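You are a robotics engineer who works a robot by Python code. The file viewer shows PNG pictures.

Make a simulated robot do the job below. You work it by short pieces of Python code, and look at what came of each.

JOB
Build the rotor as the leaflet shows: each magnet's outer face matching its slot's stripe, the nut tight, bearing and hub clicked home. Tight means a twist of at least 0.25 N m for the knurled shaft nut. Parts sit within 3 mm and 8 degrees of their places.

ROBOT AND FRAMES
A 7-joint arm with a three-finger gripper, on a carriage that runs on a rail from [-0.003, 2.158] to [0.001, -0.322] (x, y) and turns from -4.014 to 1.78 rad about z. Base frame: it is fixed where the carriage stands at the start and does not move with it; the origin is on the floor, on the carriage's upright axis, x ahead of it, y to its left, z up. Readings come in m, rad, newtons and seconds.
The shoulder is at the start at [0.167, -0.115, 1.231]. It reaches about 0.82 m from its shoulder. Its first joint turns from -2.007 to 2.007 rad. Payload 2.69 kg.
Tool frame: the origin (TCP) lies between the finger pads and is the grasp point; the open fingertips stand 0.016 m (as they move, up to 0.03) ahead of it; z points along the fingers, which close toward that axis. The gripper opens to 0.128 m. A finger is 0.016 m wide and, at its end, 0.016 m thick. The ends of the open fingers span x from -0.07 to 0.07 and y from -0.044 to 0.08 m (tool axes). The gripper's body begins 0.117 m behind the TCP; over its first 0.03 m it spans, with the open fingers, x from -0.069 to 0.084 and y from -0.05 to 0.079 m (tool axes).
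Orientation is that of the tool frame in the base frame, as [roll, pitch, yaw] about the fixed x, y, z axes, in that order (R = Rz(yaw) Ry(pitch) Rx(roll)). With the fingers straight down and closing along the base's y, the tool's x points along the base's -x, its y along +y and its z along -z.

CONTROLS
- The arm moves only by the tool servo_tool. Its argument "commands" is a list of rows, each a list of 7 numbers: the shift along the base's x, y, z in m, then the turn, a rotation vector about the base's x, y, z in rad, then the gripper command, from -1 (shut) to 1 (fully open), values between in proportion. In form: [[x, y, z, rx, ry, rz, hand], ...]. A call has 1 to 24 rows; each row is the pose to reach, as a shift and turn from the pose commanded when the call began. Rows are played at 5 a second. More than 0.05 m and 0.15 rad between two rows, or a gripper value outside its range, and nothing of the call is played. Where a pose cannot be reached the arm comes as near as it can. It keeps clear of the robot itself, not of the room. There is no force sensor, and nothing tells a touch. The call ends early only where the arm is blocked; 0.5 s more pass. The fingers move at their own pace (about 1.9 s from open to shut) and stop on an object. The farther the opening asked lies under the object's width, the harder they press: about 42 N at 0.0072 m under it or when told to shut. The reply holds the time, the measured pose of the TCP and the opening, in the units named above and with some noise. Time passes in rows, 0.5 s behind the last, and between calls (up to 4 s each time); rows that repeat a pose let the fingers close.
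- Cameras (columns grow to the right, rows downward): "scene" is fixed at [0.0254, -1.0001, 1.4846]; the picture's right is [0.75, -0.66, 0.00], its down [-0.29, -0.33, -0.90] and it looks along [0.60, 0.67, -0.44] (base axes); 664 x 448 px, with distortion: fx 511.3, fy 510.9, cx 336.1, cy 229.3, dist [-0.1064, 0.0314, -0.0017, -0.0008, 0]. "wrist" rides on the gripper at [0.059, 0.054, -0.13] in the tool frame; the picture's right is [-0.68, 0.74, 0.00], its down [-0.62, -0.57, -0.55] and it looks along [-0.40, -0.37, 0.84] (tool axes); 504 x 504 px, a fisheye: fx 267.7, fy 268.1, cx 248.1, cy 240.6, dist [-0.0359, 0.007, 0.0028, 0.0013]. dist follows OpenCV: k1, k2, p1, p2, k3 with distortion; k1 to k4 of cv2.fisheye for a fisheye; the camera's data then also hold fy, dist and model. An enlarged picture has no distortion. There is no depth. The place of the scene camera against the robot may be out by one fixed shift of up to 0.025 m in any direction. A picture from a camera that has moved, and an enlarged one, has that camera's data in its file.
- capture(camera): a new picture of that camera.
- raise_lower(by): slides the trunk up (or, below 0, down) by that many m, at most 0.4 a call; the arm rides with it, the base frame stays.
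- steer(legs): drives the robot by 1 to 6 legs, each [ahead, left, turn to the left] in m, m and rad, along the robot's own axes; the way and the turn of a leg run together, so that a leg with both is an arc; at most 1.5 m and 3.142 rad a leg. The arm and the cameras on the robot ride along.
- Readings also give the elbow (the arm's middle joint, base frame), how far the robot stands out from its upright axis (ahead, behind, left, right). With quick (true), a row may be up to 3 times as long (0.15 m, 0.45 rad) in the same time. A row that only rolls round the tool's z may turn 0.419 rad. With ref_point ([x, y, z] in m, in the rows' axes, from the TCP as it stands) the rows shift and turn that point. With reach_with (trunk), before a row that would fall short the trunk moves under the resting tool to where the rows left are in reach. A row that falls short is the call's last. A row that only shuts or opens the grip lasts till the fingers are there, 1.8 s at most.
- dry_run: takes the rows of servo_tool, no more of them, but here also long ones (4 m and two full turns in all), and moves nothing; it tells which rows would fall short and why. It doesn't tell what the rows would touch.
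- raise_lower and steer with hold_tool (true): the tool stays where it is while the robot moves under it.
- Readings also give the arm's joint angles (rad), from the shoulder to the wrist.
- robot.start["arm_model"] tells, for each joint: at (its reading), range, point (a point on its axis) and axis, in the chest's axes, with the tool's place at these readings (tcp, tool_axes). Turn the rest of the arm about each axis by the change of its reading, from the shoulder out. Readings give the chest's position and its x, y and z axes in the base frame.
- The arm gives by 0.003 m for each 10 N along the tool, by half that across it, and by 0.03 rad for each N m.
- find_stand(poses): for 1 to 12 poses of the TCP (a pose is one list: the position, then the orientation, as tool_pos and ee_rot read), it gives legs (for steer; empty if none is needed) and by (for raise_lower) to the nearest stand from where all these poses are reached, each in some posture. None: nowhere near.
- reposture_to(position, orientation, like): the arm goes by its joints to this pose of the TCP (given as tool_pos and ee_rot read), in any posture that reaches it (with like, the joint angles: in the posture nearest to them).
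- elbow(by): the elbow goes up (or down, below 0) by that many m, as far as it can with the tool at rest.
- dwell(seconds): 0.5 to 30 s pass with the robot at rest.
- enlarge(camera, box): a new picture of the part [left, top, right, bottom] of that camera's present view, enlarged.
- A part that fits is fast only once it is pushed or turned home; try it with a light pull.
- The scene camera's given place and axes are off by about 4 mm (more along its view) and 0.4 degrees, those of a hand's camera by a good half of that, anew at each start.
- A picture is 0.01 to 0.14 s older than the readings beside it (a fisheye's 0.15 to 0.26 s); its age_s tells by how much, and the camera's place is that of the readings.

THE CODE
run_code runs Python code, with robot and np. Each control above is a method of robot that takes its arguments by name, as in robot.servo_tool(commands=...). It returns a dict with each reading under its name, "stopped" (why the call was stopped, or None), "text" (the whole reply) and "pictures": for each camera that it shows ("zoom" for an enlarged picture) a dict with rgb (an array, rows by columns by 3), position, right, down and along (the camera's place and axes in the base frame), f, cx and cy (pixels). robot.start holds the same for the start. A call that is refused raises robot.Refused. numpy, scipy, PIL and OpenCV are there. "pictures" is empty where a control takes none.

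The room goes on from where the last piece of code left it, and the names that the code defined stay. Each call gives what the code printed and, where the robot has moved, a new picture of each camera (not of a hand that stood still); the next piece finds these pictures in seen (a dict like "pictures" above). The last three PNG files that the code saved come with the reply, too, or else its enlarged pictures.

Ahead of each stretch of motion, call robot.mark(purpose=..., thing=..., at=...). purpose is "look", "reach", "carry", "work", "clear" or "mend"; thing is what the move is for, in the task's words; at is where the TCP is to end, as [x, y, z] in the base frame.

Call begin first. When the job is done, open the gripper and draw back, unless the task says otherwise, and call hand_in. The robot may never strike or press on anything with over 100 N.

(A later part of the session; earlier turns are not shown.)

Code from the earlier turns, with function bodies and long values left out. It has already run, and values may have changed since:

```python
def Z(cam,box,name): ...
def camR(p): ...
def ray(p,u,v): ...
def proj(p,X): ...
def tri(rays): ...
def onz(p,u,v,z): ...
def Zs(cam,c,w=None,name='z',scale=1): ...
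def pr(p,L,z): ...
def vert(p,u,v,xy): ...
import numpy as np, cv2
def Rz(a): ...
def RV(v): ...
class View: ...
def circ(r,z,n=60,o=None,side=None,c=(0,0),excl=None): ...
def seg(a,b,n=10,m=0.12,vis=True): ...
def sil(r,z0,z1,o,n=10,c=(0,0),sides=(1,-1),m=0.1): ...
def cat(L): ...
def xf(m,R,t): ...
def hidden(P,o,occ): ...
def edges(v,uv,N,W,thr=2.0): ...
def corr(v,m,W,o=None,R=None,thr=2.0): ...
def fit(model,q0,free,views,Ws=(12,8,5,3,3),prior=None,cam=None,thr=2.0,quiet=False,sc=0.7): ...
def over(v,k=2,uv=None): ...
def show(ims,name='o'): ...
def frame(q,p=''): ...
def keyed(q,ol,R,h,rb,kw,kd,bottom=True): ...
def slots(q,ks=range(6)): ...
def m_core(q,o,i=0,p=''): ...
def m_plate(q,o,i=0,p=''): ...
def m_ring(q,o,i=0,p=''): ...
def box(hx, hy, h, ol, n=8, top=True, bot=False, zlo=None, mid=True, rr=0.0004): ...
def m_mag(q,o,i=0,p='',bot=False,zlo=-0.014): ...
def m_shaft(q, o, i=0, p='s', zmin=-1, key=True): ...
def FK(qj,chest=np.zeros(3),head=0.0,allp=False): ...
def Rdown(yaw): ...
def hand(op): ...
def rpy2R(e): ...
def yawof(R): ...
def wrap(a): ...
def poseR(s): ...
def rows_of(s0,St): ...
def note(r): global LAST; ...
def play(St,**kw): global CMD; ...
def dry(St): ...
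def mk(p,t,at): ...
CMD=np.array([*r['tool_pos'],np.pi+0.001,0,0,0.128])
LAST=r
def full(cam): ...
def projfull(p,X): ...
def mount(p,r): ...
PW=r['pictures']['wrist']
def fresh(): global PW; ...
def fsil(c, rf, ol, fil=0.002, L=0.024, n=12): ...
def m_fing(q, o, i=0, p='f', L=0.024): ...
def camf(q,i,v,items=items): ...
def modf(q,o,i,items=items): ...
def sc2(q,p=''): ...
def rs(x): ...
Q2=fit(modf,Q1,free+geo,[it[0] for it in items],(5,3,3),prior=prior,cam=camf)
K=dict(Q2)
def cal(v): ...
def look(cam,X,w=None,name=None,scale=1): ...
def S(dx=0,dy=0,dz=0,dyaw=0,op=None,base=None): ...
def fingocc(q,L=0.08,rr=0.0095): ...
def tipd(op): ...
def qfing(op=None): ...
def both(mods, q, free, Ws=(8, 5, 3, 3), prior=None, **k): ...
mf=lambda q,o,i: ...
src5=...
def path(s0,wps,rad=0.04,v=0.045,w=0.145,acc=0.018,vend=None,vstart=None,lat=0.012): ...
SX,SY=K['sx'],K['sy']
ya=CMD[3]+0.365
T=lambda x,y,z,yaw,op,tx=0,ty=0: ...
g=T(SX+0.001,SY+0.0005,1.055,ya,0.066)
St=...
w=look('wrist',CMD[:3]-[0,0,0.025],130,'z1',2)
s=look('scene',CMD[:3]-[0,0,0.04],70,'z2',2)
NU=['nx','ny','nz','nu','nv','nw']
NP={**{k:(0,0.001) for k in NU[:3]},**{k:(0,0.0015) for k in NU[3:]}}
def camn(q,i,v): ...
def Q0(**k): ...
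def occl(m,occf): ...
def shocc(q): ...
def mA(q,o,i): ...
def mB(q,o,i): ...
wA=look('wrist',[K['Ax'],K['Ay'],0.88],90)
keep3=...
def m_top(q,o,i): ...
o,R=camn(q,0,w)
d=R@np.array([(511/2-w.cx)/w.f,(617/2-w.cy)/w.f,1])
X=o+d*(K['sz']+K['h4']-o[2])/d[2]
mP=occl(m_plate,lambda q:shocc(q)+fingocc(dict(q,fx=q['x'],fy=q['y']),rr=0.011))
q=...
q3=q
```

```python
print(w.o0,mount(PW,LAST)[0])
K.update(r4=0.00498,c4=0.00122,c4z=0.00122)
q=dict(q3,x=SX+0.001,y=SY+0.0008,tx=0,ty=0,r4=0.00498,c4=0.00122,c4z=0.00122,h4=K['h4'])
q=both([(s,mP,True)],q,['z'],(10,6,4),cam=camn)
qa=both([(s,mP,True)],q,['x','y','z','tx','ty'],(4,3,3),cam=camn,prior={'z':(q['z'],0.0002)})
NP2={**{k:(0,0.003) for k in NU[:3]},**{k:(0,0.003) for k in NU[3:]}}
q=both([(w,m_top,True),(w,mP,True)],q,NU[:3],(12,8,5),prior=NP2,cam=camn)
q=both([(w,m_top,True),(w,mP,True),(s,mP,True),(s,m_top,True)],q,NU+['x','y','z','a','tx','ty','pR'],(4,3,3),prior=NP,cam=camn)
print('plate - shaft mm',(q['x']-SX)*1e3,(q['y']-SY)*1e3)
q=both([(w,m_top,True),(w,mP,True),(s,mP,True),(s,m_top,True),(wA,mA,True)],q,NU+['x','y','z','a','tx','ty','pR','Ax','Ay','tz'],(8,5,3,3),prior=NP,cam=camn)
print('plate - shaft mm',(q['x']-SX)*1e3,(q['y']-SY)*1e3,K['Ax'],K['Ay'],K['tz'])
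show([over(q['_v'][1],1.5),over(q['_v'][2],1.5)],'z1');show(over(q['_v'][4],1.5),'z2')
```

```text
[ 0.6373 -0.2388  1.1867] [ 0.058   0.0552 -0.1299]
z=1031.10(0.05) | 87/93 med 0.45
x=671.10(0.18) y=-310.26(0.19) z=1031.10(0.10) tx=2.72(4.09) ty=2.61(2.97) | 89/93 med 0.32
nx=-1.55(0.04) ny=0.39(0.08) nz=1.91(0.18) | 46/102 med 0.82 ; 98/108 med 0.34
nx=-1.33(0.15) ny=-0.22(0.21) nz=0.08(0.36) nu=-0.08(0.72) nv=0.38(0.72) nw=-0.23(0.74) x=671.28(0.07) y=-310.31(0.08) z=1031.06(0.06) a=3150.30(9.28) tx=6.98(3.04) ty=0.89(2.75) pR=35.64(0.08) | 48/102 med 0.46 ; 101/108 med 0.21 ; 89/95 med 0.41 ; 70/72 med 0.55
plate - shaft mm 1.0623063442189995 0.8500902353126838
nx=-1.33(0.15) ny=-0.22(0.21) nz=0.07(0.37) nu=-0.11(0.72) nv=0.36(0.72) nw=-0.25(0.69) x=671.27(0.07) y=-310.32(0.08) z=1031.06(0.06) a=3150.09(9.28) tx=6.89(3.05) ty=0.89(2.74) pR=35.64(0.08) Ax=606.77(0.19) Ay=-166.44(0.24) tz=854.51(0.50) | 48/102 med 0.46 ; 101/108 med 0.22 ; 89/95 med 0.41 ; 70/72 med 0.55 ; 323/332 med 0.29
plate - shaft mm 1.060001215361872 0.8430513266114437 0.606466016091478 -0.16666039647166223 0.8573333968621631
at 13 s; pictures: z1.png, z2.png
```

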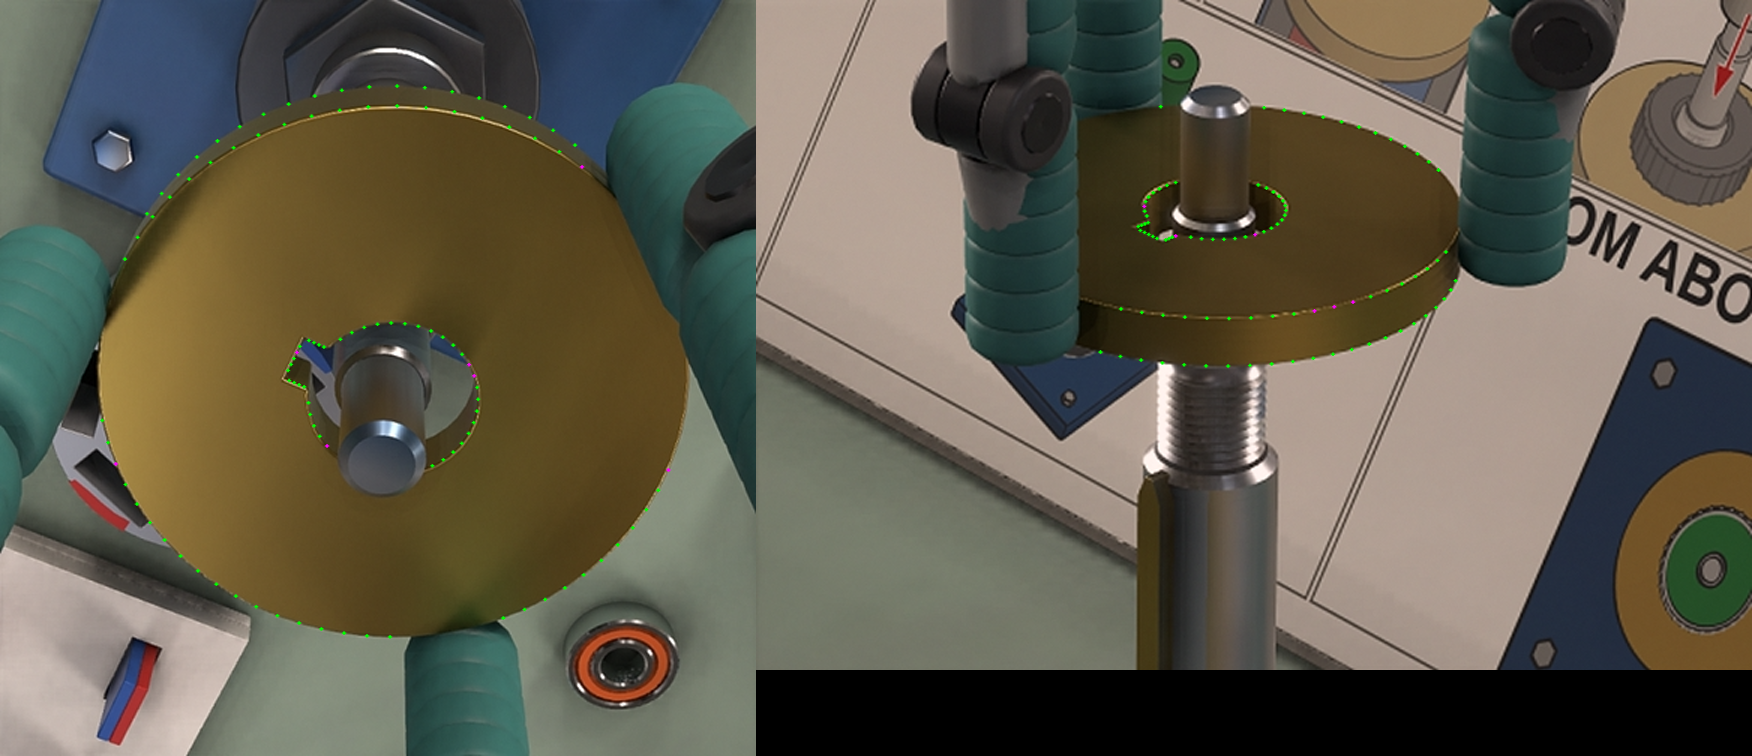

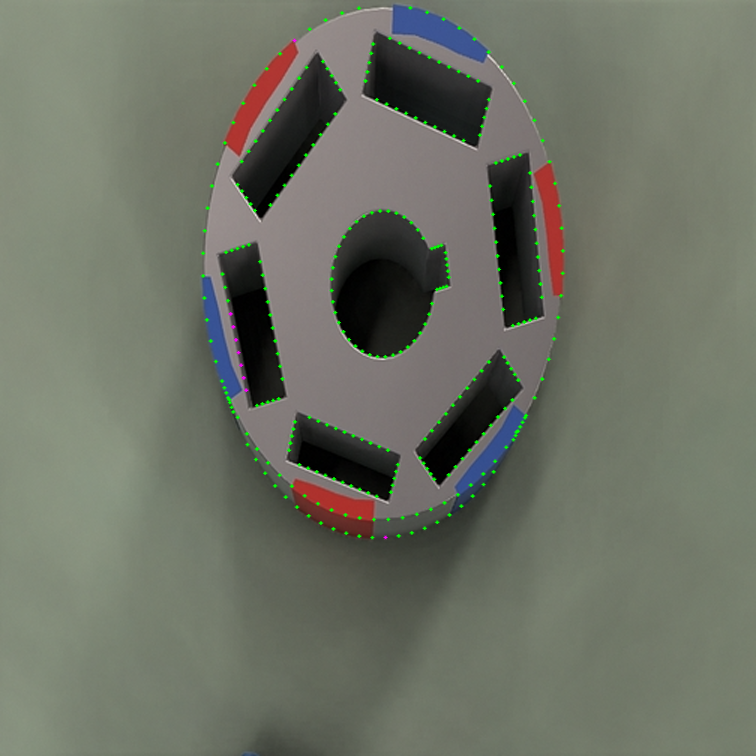

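```python
g=S(-0.00105,-0.0008,-0.095)
St=path(CMD,[S(-0.00105,-0.0008,-0.008),g],rad=0.004,v=0.012,w=0.04,acc=0.008,vend=(0.005,0.006))
print(St[:,2])
play(St);fresh()
w=look('wrist',CMD[:3]-[0,0,0.025],190,'z1',2);s=look('scene',CMD[:3]-[0,0,0.03],70,'z2',2)
```

```text
[1.051  1.0403 1.0285 1.0168 1.0051 0.9934 0.9816 0.9702 0.9638 0.96  ]
t 15.1 stop=None pos [ 0.6696 -0.31    0.9613] err mm [-0.6  1.5  1.3] mrad [3. 2. 2.] open 0.0711 q [0.052, 0.157, 1.035, 1.248, -0.265, 1.004, -0.115] chest z 1.252
at 15 s; pictures: scene, wrist, z1.png, z2.png
```

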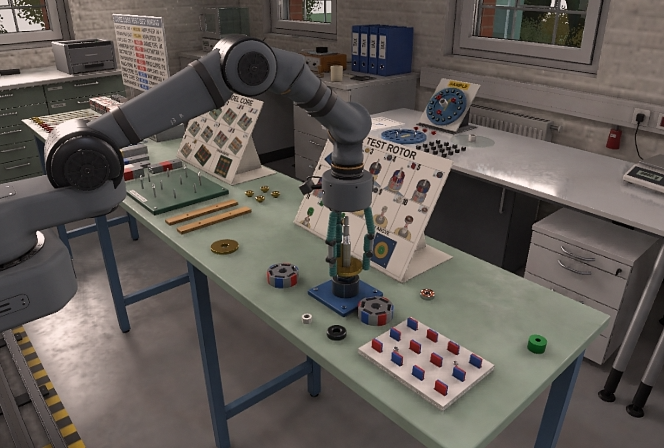

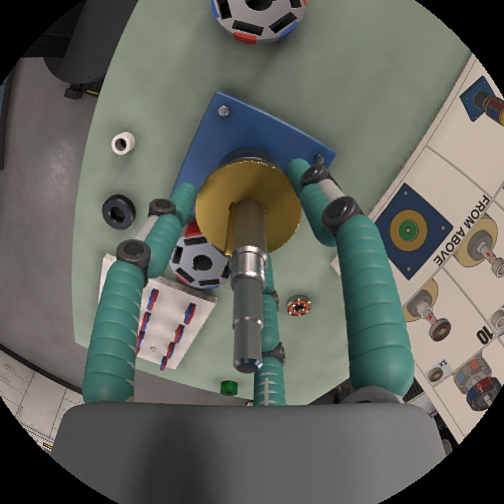

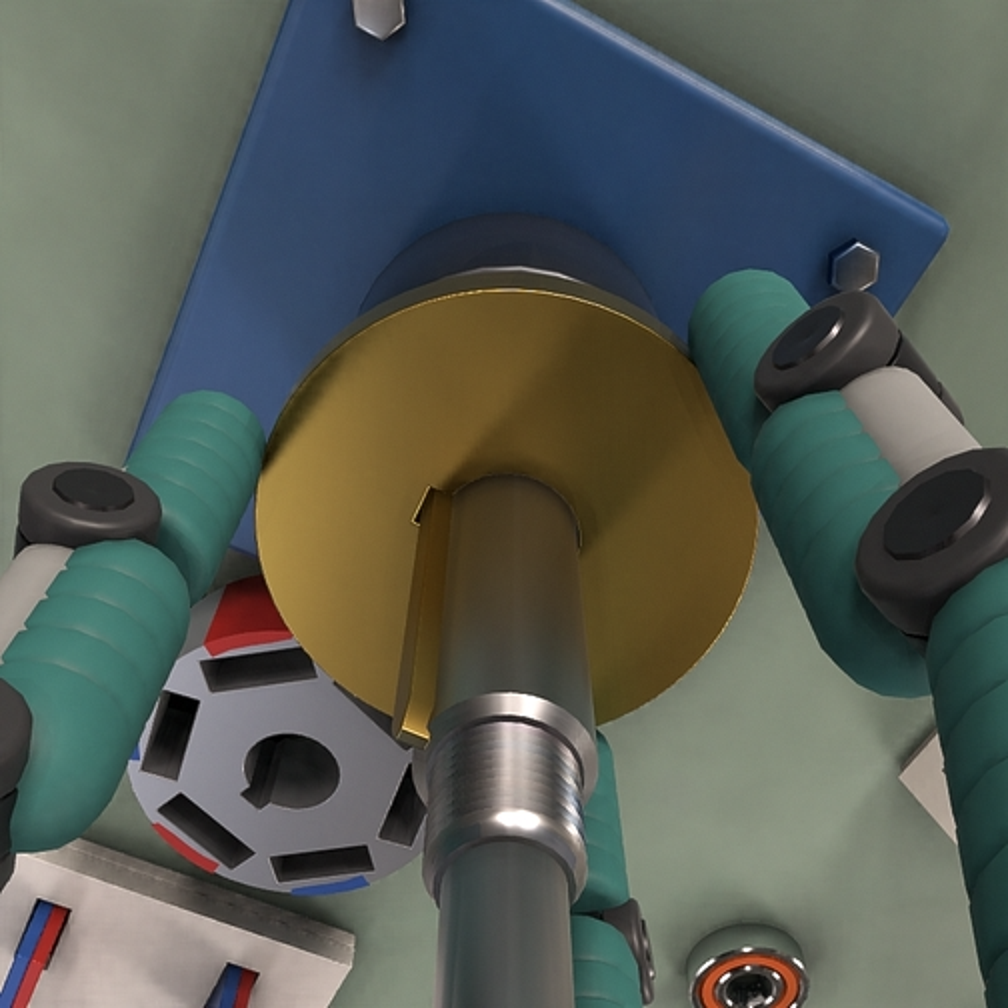

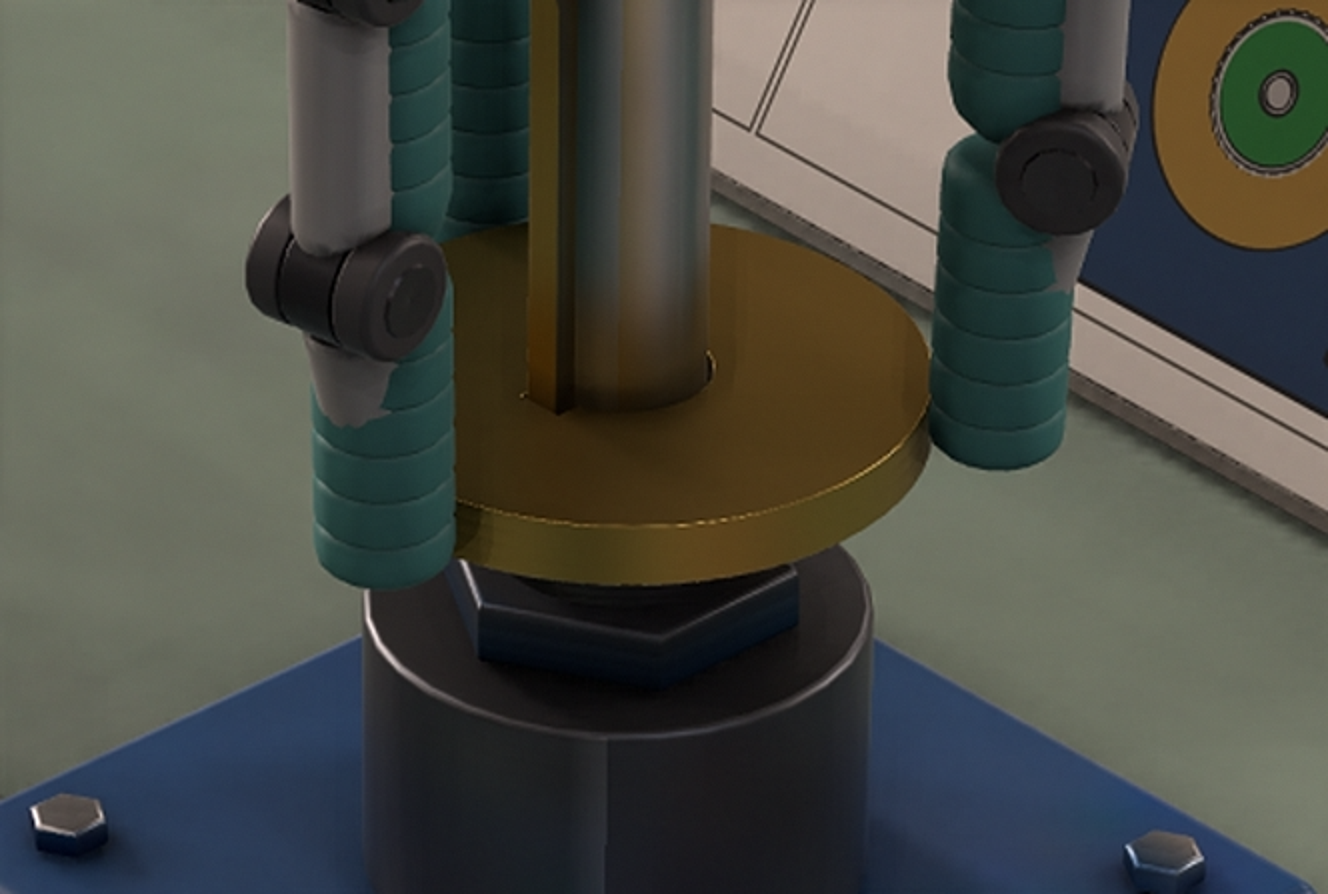

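```python
st3=dict(w=q['_v'][0],s=q['_v'][2],wA=wA,q=q)
st4=dict(w=w,s=s,top=look('wrist',[SX,SY,1.02],150),B=look('wrist',[K['Bx'],K['By'],0.88],84),spacer=look('wrist',[0.548,-0.329,0.87],50),nut=look('wrist',[0.563,-0.403,0.87],60),bearing=look('wrist',[0.803,-0.431,0.865],50),hub=look('wrist',[0.822,-0.688,0.87],50))
mP=occl(m_plate,lambda q:shocc(q)+fingocc(dict(q,fx=q['x'],fy=q['y']),rr=0.011)+[(SX-0.0105,SY,0.004,0.92,0.99)])
q=Q0(x=SX,y=SY,z=0.936,a=3.147,tx=0,ty=0)
q=both([(s,mP,True)],q,['z'],(10,6,4),cam=camn)
q=both([(w,mP,True)],q,NU[:2],(10,6,4),cam=camn)
msh=lambda q,o,i:m_shaft(q,o,i,zmin=0.01)
q=both([(w,mP,True),(s,mP,True),(w,msh,True),(st4['top'],msh,True),(s,msh,True)],q,NU+['x','y','z','tx','ty'],(8,5,3,3),prior=NP,cam=camn)
st4['q']=q
show([over(q['_v'][2],1.5),over(q['_v'][3],1.5)],'z1');show([st4[k].rgb for k in('spacer','nut','bearing','hub')],'z2')
```

```text
z=936.33(0.07) | 58/68 med 0.80
nx=-0.06(0.13) ny=0.26(0.11) | 41/59 med 0.79
nx=-0.04(0.12) ny=0.11(0.18) nz=0.67(0.40) nu=-0.04(0.72) nv=-0.21(0.67) nw=-0.01(0.74) x=670.39(0.13) y=-311.43(0.16) z=936.33(0.13) tx=-2.60(6.06) ty=-0.43(4.21) | 47/59 med 0.53 ; 59/70 med 0.35 ; 53/60 med 0.28 ; 22/56 med 1.00 ; 42/42 med 0.42
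at 15 s; pictures: z1.png
```

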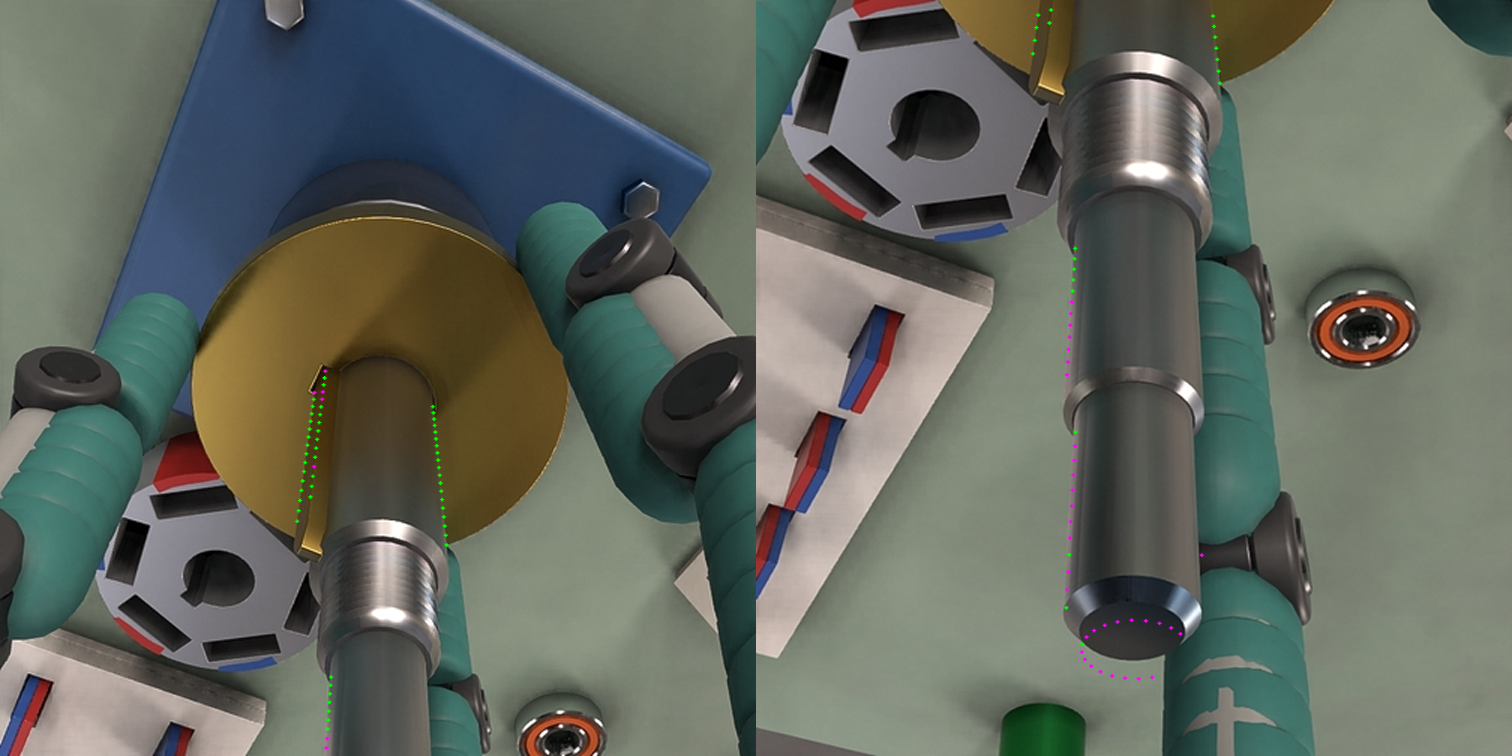

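```python
yA=3.9-(K['sa']-K['Aa'])
gA=T(K['Ax'],K['Ay'],0.8925,yA,0.086)
s1=S(op=0.082)
mk('clear','end plate',[SX,SY,1.1])
up=T(SX,SY,1.115,CMD[3]-0.45,0.088)
St=np.vstack([s1,path(s1,[up,T(gA[0],gA[1],1.06,yA+0.1,0.088),T(gA[0],gA[1],0.95,yA,0.088),gA],rad=[0.025,0.06,0.03],vend=(0.012,0.025),lat=0.016)])
print(St,dry(St))
```

```text
[[ 0.6702 -0.3115  0.96    2.7777  0.      0.      0.082 ]
 [ 0.6702 -0.3114  0.9706  2.747   0.      0.      0.0824]
 [ 0.6702 -0.3114  0.998   2.6675  0.      0.      0.0835]
 [ 0.6702 -0.3113  1.0398  2.546   0.      0.      0.0851]
 [ 0.6702 -0.3112  1.0801  2.4289  0.      0.      0.0867]
 [ 0.6691 -0.3087  1.1032  2.3453  0.      0.      0.0876]
 [ 0.6643 -0.2979  1.1088  2.2577  0.      0.      0.088 ]
 [ 0.6543 -0.2751  1.1013  2.1289  0.      0.      0.088 ]
 [ 0.6431 -0.2496  1.0916  1.9883  0.      0.      0.088 ]
 [ 0.6318 -0.2241  1.0819  1.8478  0.      0.      0.088 ]
 [ 0.6207 -0.199   1.0699  1.7072  0.      0.      0.088 ]
 [ 0.6113 -0.1777  1.0482  1.5772  0.      0.      0.088 ]
 [ 0.6068 -0.1675  1.0184  1.4976  0.      0.      0.088 ]
 [ 0.6065 -0.1667  0.993   1.4702  0.      0.      0.088 ]
 [ 0.6065 -0.1667  0.9565  1.4412  0.      0.      0.0878]
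 [ 0.6065 -0.1667  0.9266  1.4315  0.      0.      0.0872]
 [ 0.6065 -0.1667  0.9122  1.4311  0.      0.      0.0867]
 [ 0.6065 -0.1667  0.9006  1.4311  0.      0.      0.0863]
 [ 0.6065 -0.1667  0.8925  1.4311  0.      0.      0.086 ]] every row is in reach
at 15 s; pictures: scene, wrist
```

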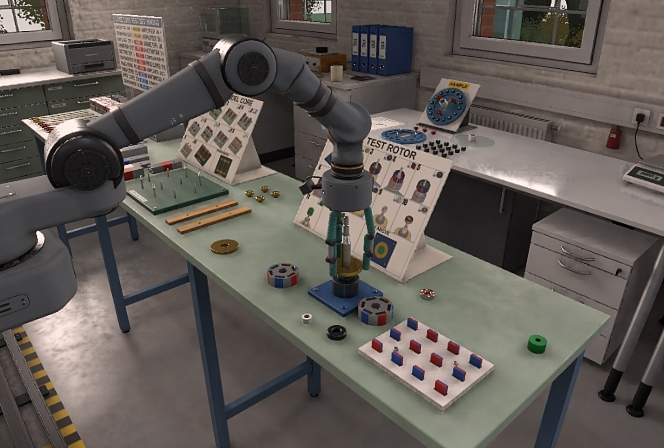

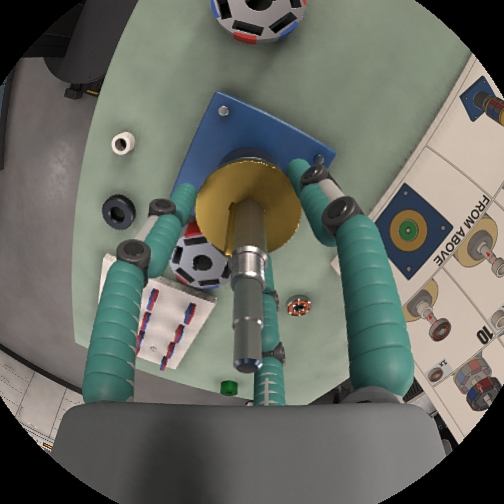

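```python
mk('clear','end plate',CMD);play(St[:1])
s4b=look('scene',[SX,SY,0.94],70)
mk('reach','rotor core',gA);play(St[1:]);fresh()
w=look('wrist',CMD[:3]-[0,0,0.02],190,'z1',2);s=look('scene',CMD[:3]-[0,0,0.015],70,'z2',2)
q=Q0()
q=both([(s,mf,False)],q,['fx','fy'],(10,6,4),cam=camn)
q=both([(w,mA,True)],q,NU[:3],(10,6,4),cam=camn)
q=both([(w,m_fing,False),(s,mf,False),(w,mA,True)],q,NU+['fx','fy','fz','fa','fr'],(8,5,3),cam=camn,prior=NP)
print('true-CMD',(np.array([q['fx'],q['fy'],q['fz']+tipd(CMD[6])])-CMD[:3])*1e3)
st5=dict(w=w,s=s,q=q)
```

```text
t 15.9 stop=None pos [ 0.6696 -0.3101  0.9614] err mm [-0.6  1.4  1.4] mrad [3. 2. 2.] open 0.0818 q [0.054, 0.155, 1.037, 1.248, -0.265, 1.004, -0.115] chest z 1.252
t 20.0 stop=None pos [ 0.6062 -0.1663  0.8925] err mm [-0.3  0.4  0. ] mrad [-0.  5. -1.] open 0.0855 q [-0.466, 0.538, 1.059, 1.592, -0.147, 0.574, 1.494] chest z 1.2523
fx=605.87(0.09) fy=-166.57(0.12) | 106/130 med 0.58
nx=0.31(0.07) ny=0.22(0.06) nz=-0.42(0.15) | 307/330 med 0.26
nx=0.32(0.12) ny=0.20(0.12) nz=-0.34(0.16) nu=0.13(0.71) nv=-0.34(0.71) nw=0.11(0.66) fx=605.96(0.07) fy=-166.33(0.08) fz=864.50(0.09) fa=-143.21(1.04) fr=50.85(0.06) | 104/127 med 0.42 ; 118/130 med 0.45 ; 311/330 med 0.28
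true-CMD [-0.5074  0.33   -0.2118]
at 20 s; pictures: scene, wrist, z1.png, z2.png
```

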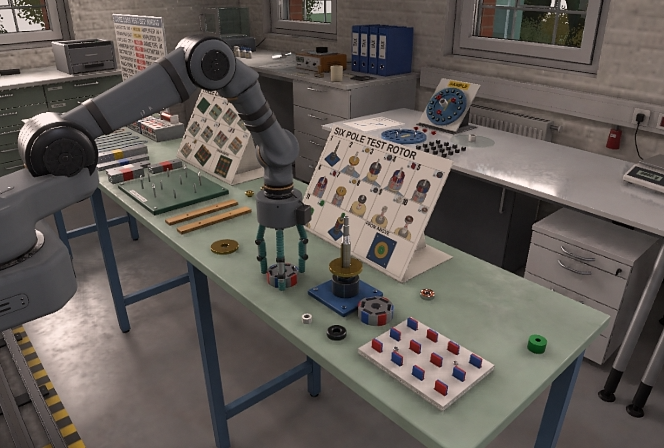

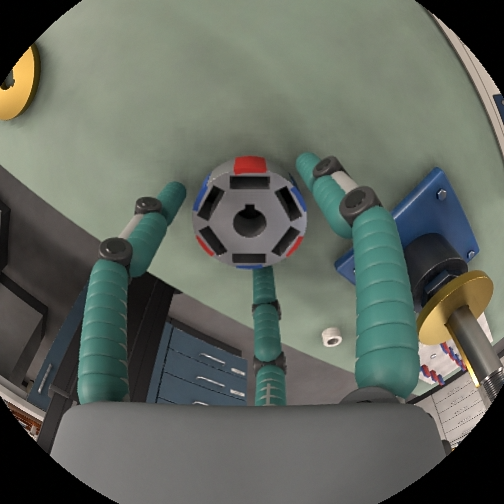

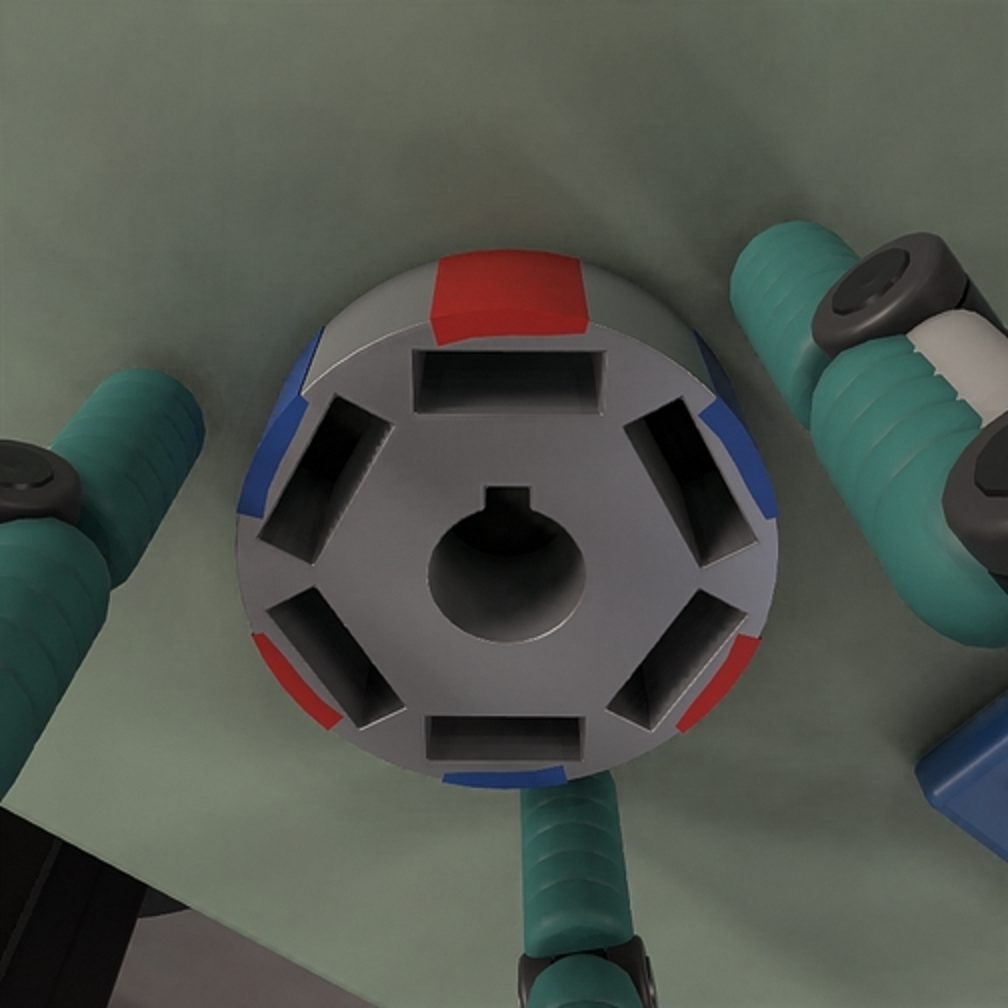

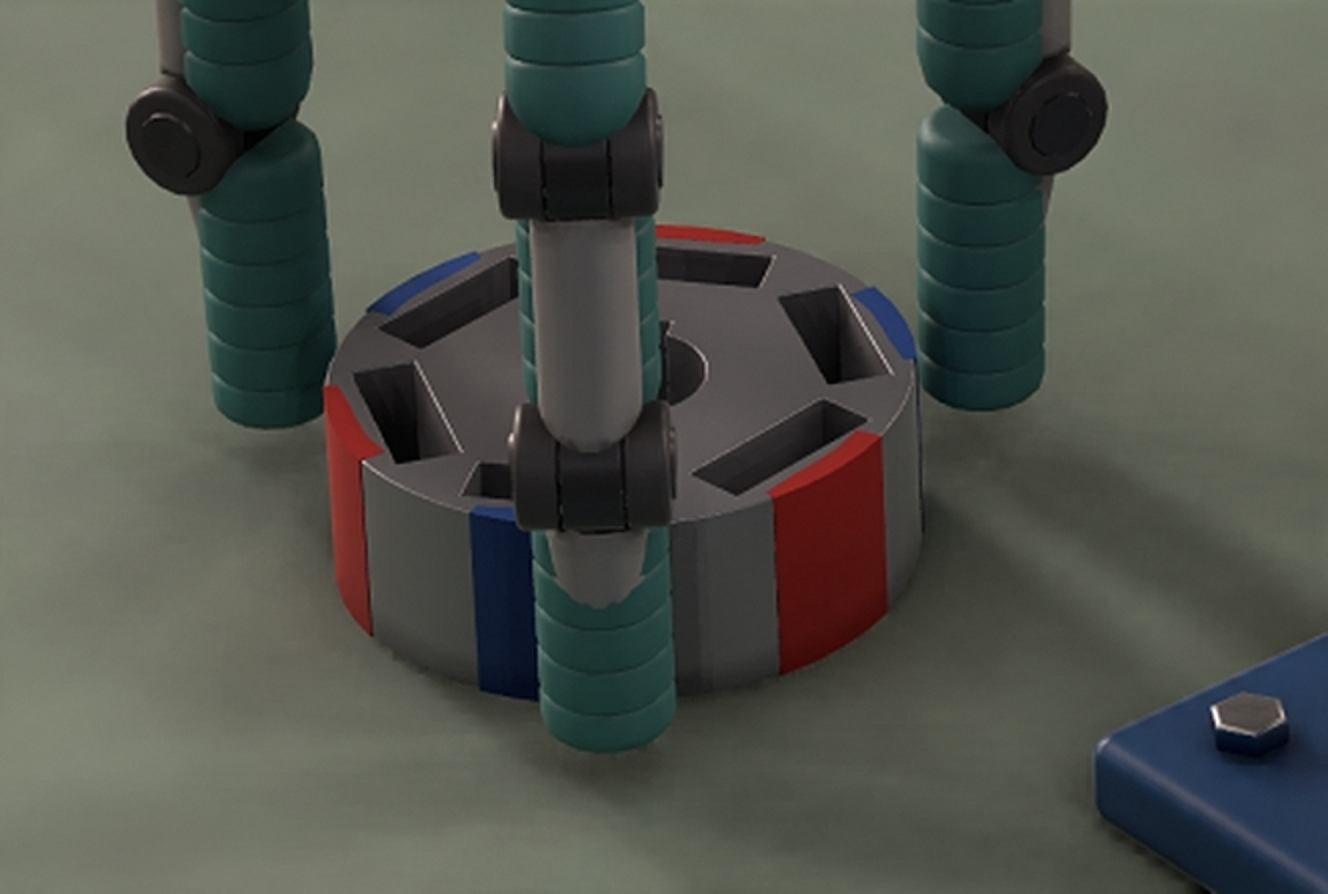

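```python
s1=S(op=0.064)
g=T(SX,SY,1.054,3.9,0.064)
St=path(s1,[T(CMD[0],CMD[1],0.97,yA+0.25,0.064),T(0.63,-0.22,1.13,2.9,0.064),T(SX,SY,1.13,3.65,0.064),T(SX,SY,1.085,3.9,0.064),g],rad=[0.04,0.05,0.022,0.01],vend=(0.012,0.03),w=0.148)
print(len(St),dry(St))
play([s1])
mk('carry','rotor core',[SX,SY,0.971])
play(St);fresh()
w=look('wrist',CMD[:3]-[0,0,0.015],140,'z1',2);s=look('scene',CMD[:3]-[0,0,0.03],70,'z2',2)
```

```text
22 every row is in reach
t 21.1 stop=None pos [ 0.6058 -0.1666  0.8926] err mm [-0.7  0.1  0.1] mrad [-2.  4. -1.] open 0.0716 q [-0.466, 0.539, 1.059, 1.592, -0.148, 0.574, 1.496] chest z 1.2523
t 26.0 stop=None pos [ 0.6719 -0.3114  1.0553] err mm [ 1.7 -0.2  1.3] mrad [ 3.  2. -4.] open 0.0711 q [0.173, -0.003, 0.859, 1.201, -0.353, 1.278, -1.278] chest z 1.2523
at 26 s; pictures: scene, wrist, z1.png, z2.png
```

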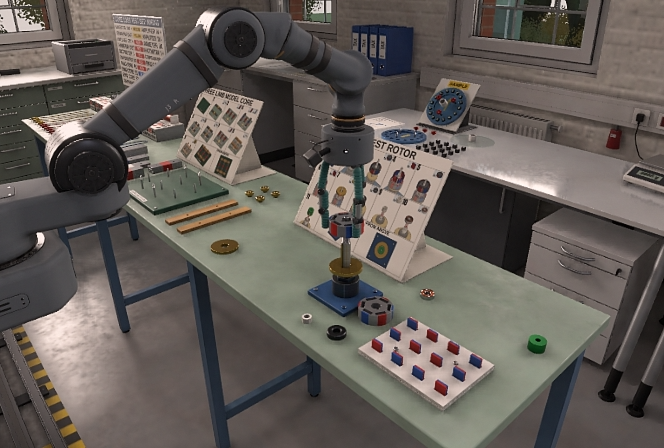

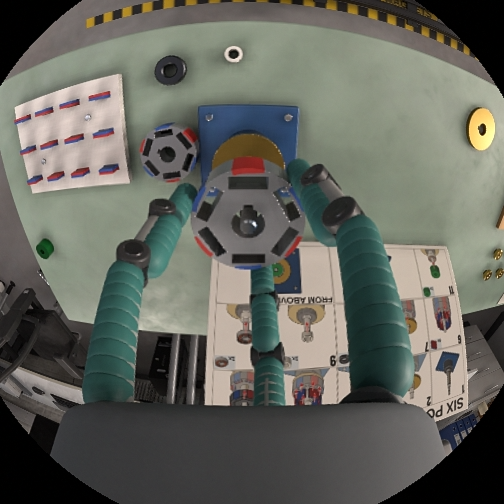

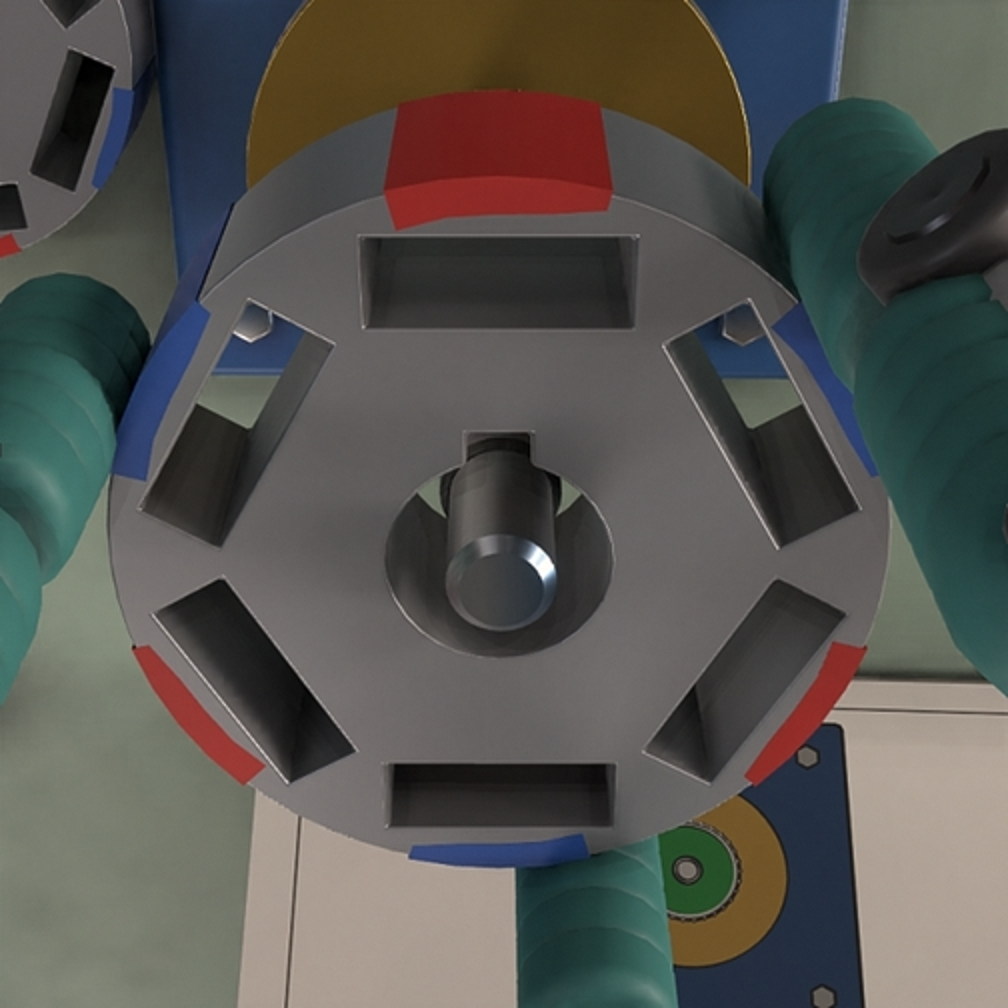

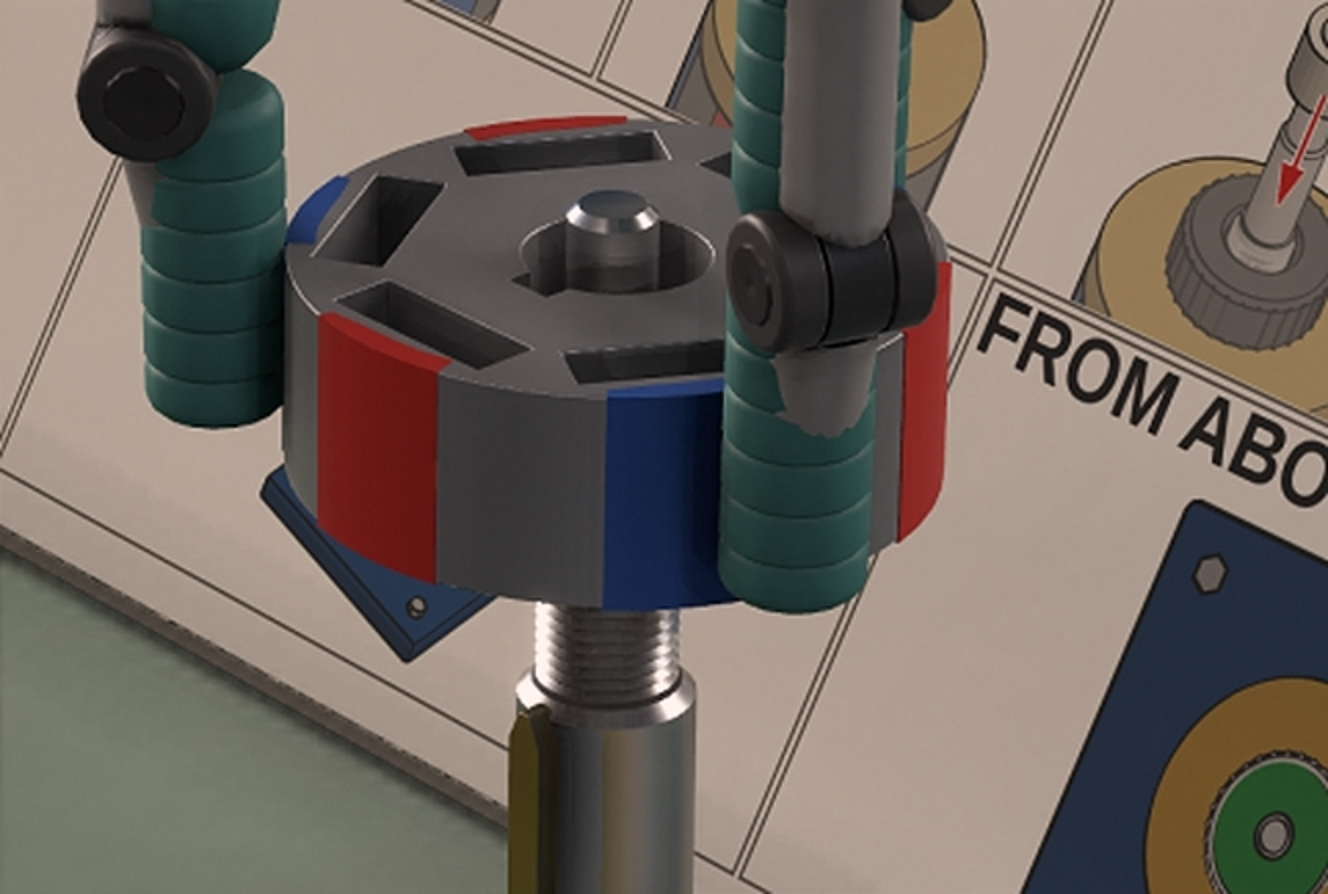

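```python
src6=r'''
class Trk(dict):
    def __init__(s,d): dict.__init__(s,d);s.used=set()
    def __getitem__(s,k): s.used.add(k);return dict.__getitem__(s,k)
    def get(s,k,d=None): s.used.add(k);return dict.get(s,k,d)
def sub(v,teal=True):
    u=View.__new__(View);u.__dict__.update(v.__dict__);u.teal=teal;u._g=v.g;u._m=v.mask;v._g=u._g;v._m=u._m;u.f0=getattr(v,'f0',v.f);return u
def bundle(its,q0,free,Ws=(6,4,3),prior=None,quiet=False,sc=0.7,nit=6,thr=2.0,extra=None):
    """its: [(view,model(q,o,i),cam(q,v)->(o,R[,fscale]))]"""
    q=dict(q0);prior=prior or {};n=len(free)
    def ev(it,q,C=None,W=None):
        v,m,c=it;cc=c(q,v);o,R=cc[:2];v.f=v.f0*(1+cc[2]) if len(cc)>2 else v.f0;M=m(q,o,0)
        if C is None: return corr(v,M,W,o,R,thr)
        uv=v.proj(M[0],o,R);r=((uv-C[0])*C[1]).sum(1);v.last=(uv,C[3],C[2],r);return r[C[2]]
    dep=[None]*len(its)
    for W in Ws:
        Cs=[ev(it,q,W=W) for it in its];s=max(sc,W/4);Js=[];r0=[]
        for j,(it,C) in enumerate(zip(its,Cs)):
            r=ev(it,q,C);J=np.zeros((len(r),n))
            for a in (range(n) if dep[j] is None else dep[j]):
                qq=dict(q);qq[free[a]]+=1e-6;J[:,a]=(ev(it,qq,C)-r)*1e3
            if dep[j] is None and len(r)>5: dep[j]=np.nonzero(np.abs(J).sum(0)>0)[0]
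            Js.append(J);r0.append(r)
        J=np.vstack(Js);r=np.concatenate(r0);Pj=np.zeros((len(prior),n));pr=np.zeros(len(prior))
        for a,(k,(m,sg)) in enumerate(prior.items()):
            if k in free: Pj[a,free.index(k)]=3e-3/sg;pr[a]=(q[k]-m)/sg*3
        if extra:
            e=np.array(extra(q))*3;E=np.zeros((len(e),n))
            for a in range(n):
                qq=dict(q);qq[free[a]]+=1e-6;E[:,a]=(np.array(extra(qq))*3-e)*1e3
            Pj=np.vstack([Pj,E]);pr=np.concatenate([pr,e])
        dx=np.zeros(n)
        for k in range(12):
            e=r+J@dx;wt=1/(1+(e/(s*(3 if k==0 else 1)))**2);H=(J.T*wt)@J+Pj.T@Pj+1e-6*np.eye(n);dx=-np.linalg.solve(H,(J.T*wt)@r+Pj.T@pr)
        for a,k in enumerate(free): q[k]+=dx[a]*1e-3
    st=[]
    for it,C in zip(its,Cs):
        r=ev(it,q,C);st.append('%d/%d %.2f'%((np.abs(r)<1.5).sum(),C[3].sum(),np.median(np.abs(r)) if len(r) else -1))
    sd=np.sqrt(np.diag(np.linalg.inv(H)))*1.5
    if not quiet: print(' '.join('%s=%.2f(%.2f)'%(k,q[k]*1e3,sd[j]) for j,k in enumerate(free)),'|',' ; '.join(st))
    q['_st']=st;q['_sd']=dict(zip(free,sd));return q
'''
open('vt.py','a').write(src6);exec(src6)
st6=dict(w=w,s=s,B=look('wrist',[K['Bx'],K['By'],0.88],84),P=look('wrist',[K['Px'],K['Py'],0.865],60),plate=look('wrist',[SX-0.02,SY,0.93],120),spacer=look('wrist',[0.548,-0.329,0.87],50),nut=look('wrist',[0.563,-0.403,0.87],60),hub=look('wrist',[0.822,-0.688,0.87],40),tray=look('wrist',[0.63,-0.57,0.88],130),
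  tray1=look('wrist',[0.63,-0.515,0.88],100),tray2=look('wrist',[0.63,-0.615,0.88],90))
def cS(q,v): return v.o0+[q['cx'],q['cy'],q['cz']],RV([q['cu'],q['cv'],q['cw']])@v.R0,q['cf']
def cW(k):
    def c(q,v): return v.o0+v.R0@[q['wx'],q['wy'],q['wz']]+[q['n%s%s'%(k,a)] for a in 'xyz'],RV([q['n%s%s'%(k,a)] for a in 'uvw'])@v.R0@RV([q['wu'],q['wv'],q['ww']]),q['wf']
    return c
def shp(q): return dict(q,pR=q['cR']+q['dp'],prb=q['rb'],pkw=q['kw'],pkd=q['kd'])
def mAB(n): return lambda q,o,i:m_core(dict(q,**{n+'z':q['tz']+q['ch']}),o,i,n)
def mPQ(n): return lambda q,o,i:m_plate(dict(shp(q),**{n+'z':q['tz']+q['ph']}),o,i,n)
def focc(x,y,z,yaw,fr=0.044): return fingocc(dict(fx=x,fy=y,fz=z,fa=yaw-np.pi/2,fr=fr),rr=0.012)
def mocc(m,occ): return occl(m,lambda q:occ)
SO=shocc(K)
def m_steps(q,o,i,zmin=0.07):
    R,t=frame(q,'s');ol=R.T@(o-t)
    m=cat([sil(q['r4'],q['h3']+0.003,q['h4']-0.002,ol,14),circ(q['r4']-q['c4'],q['h4'],30),circ(q['r4'],q['h4']-q['c4z'],30,ol,'near'),sil(q['r3'],q['h2']+0.002,q['h3']-0.002,ol,12),circ(q['r3'],q['h3']-0.0008,30,ol,'near')])
    return xf((m[0],m[1],m[2]&(m[0][:,2]>zmin)),R,t)
mtop=lambda z:(lambda q,o,i:m_steps(q,o,i,z))
mH3=mocc(lambda q,o,i:m_plate(shp(q),o,i,'H3'),SO+focc(SX,SY,1.02,2.778))
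mH4=mocc(lambda q,o,i:m_plate(shp(q),o,i,'H4'),SO+focc(SX,SY,0.925,2.778)+[(SX-0.0105,SY,0.004,0.92,0.99)])
mH6=mocc(lambda q,o,i:m_core(q,o,i,'H6'),SO+focc(SX,SY,1.02,3.9))
mF5=lambda q,o,i:m_fing(dict(q,fx=q['f5x'],fy=q['f5y'],fz=q['f5z'],fa=q['f5a']),o,i,L=0.016)
Qb=dict(Q2,cf=0,wf=0,dp=0,c4=0.00122,c4z=0.00122,r4=0.005,H3x=0.67127,H3y=-0.31032,H3z=1.03106,H3a=3.15,H3tx=0,H3ty=0,H4x=0.6704,H4y=-0.3114,H4z=0.9363,H4a=3.147,H6x=SX+0.001,H6y=SY,H6z=1.044,H6a=3.147,H6tx=0,H6ty=0,f5x=0.60596,f5y=-0.16633,f5z=0.8645,f5a=-0.143)
for k in range(3,7): Qb.update({'n%d%s'%(k,a):0. for a in 'xyzuvw'})
Qb.update(n3x=-0.0011,n3y=-0.0006,n3z=0.0025,n4z=0.002,n5x=0.0003,n5y=0.0002,n5z=-0.0003)
I6=[(sub(w),mH6,cW(6)),(sub(s),mH6,cS),(sub(w),mtop(0.115),cW(6)),(sub(s),mtop(0.117),cS),(sub(st6['B']),mAB('B'),cW(6)),(sub(st6['P']),mPQ('P'),cW(6))]
Qb=bundle(I6[1:2],Qb,['H6x','H6y','H6z'],(12,8,5,3),prior={'H6z':(1.044,0.001)})
Qb=bundle(I6[4:],Qb,['n6'+a for a in 'xyz'],(12,8,5,3))
Qb=bundle(I6[:1],Qb,['H6x','H6y','H6z','H6a'],(15,10,5,3))
Qb=bundle(I6,Qb,['H6x','H6y','H6z','H6a']+['n6'+a for a in 'xyzuvw'],(10,8,5,3))
show([over(I6[0][0],1.3),over(I6[2][0],1.3),over(I6[1][0],1.3)],'z1');show([st6[k].rgb for k in('tray1','tray2','nut','spacer')],'z2')
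```

```text
H6x=669.92(0.57) H6y=-312.43(0.63) H6z=1044.17(0.40) | 197/210 0.31
n6x=-1.59(0.04) n6y=0.36(0.04) n6z=0.40(0.11) | 324/338 0.32 ; 152/155 0.48
H6x=670.17(0.07) H6y=-311.52(0.03) H6z=1043.32(0.13) H6a=3152.10(1.57) | 265/281 0.42
H6x=670.86(0.07) H6y=-311.31(0.06) H6z=1043.49(0.05) H6a=3150.98(1.45) n6x=-0.33(0.13) n6y=0.84(0.09) n6z=0.90(0.07) n6u=-0.92(0.27) n6v=4.00(0.45) n6w=-1.40(0.30) | 266/280 0.43 ; 199/209 0.31 ; 36/51 0.20 ; 46/48 0.51 ; 314/338 0.30 ; 153/155 0.10
at 26 s; pictures: none, as the robot has not moved
```

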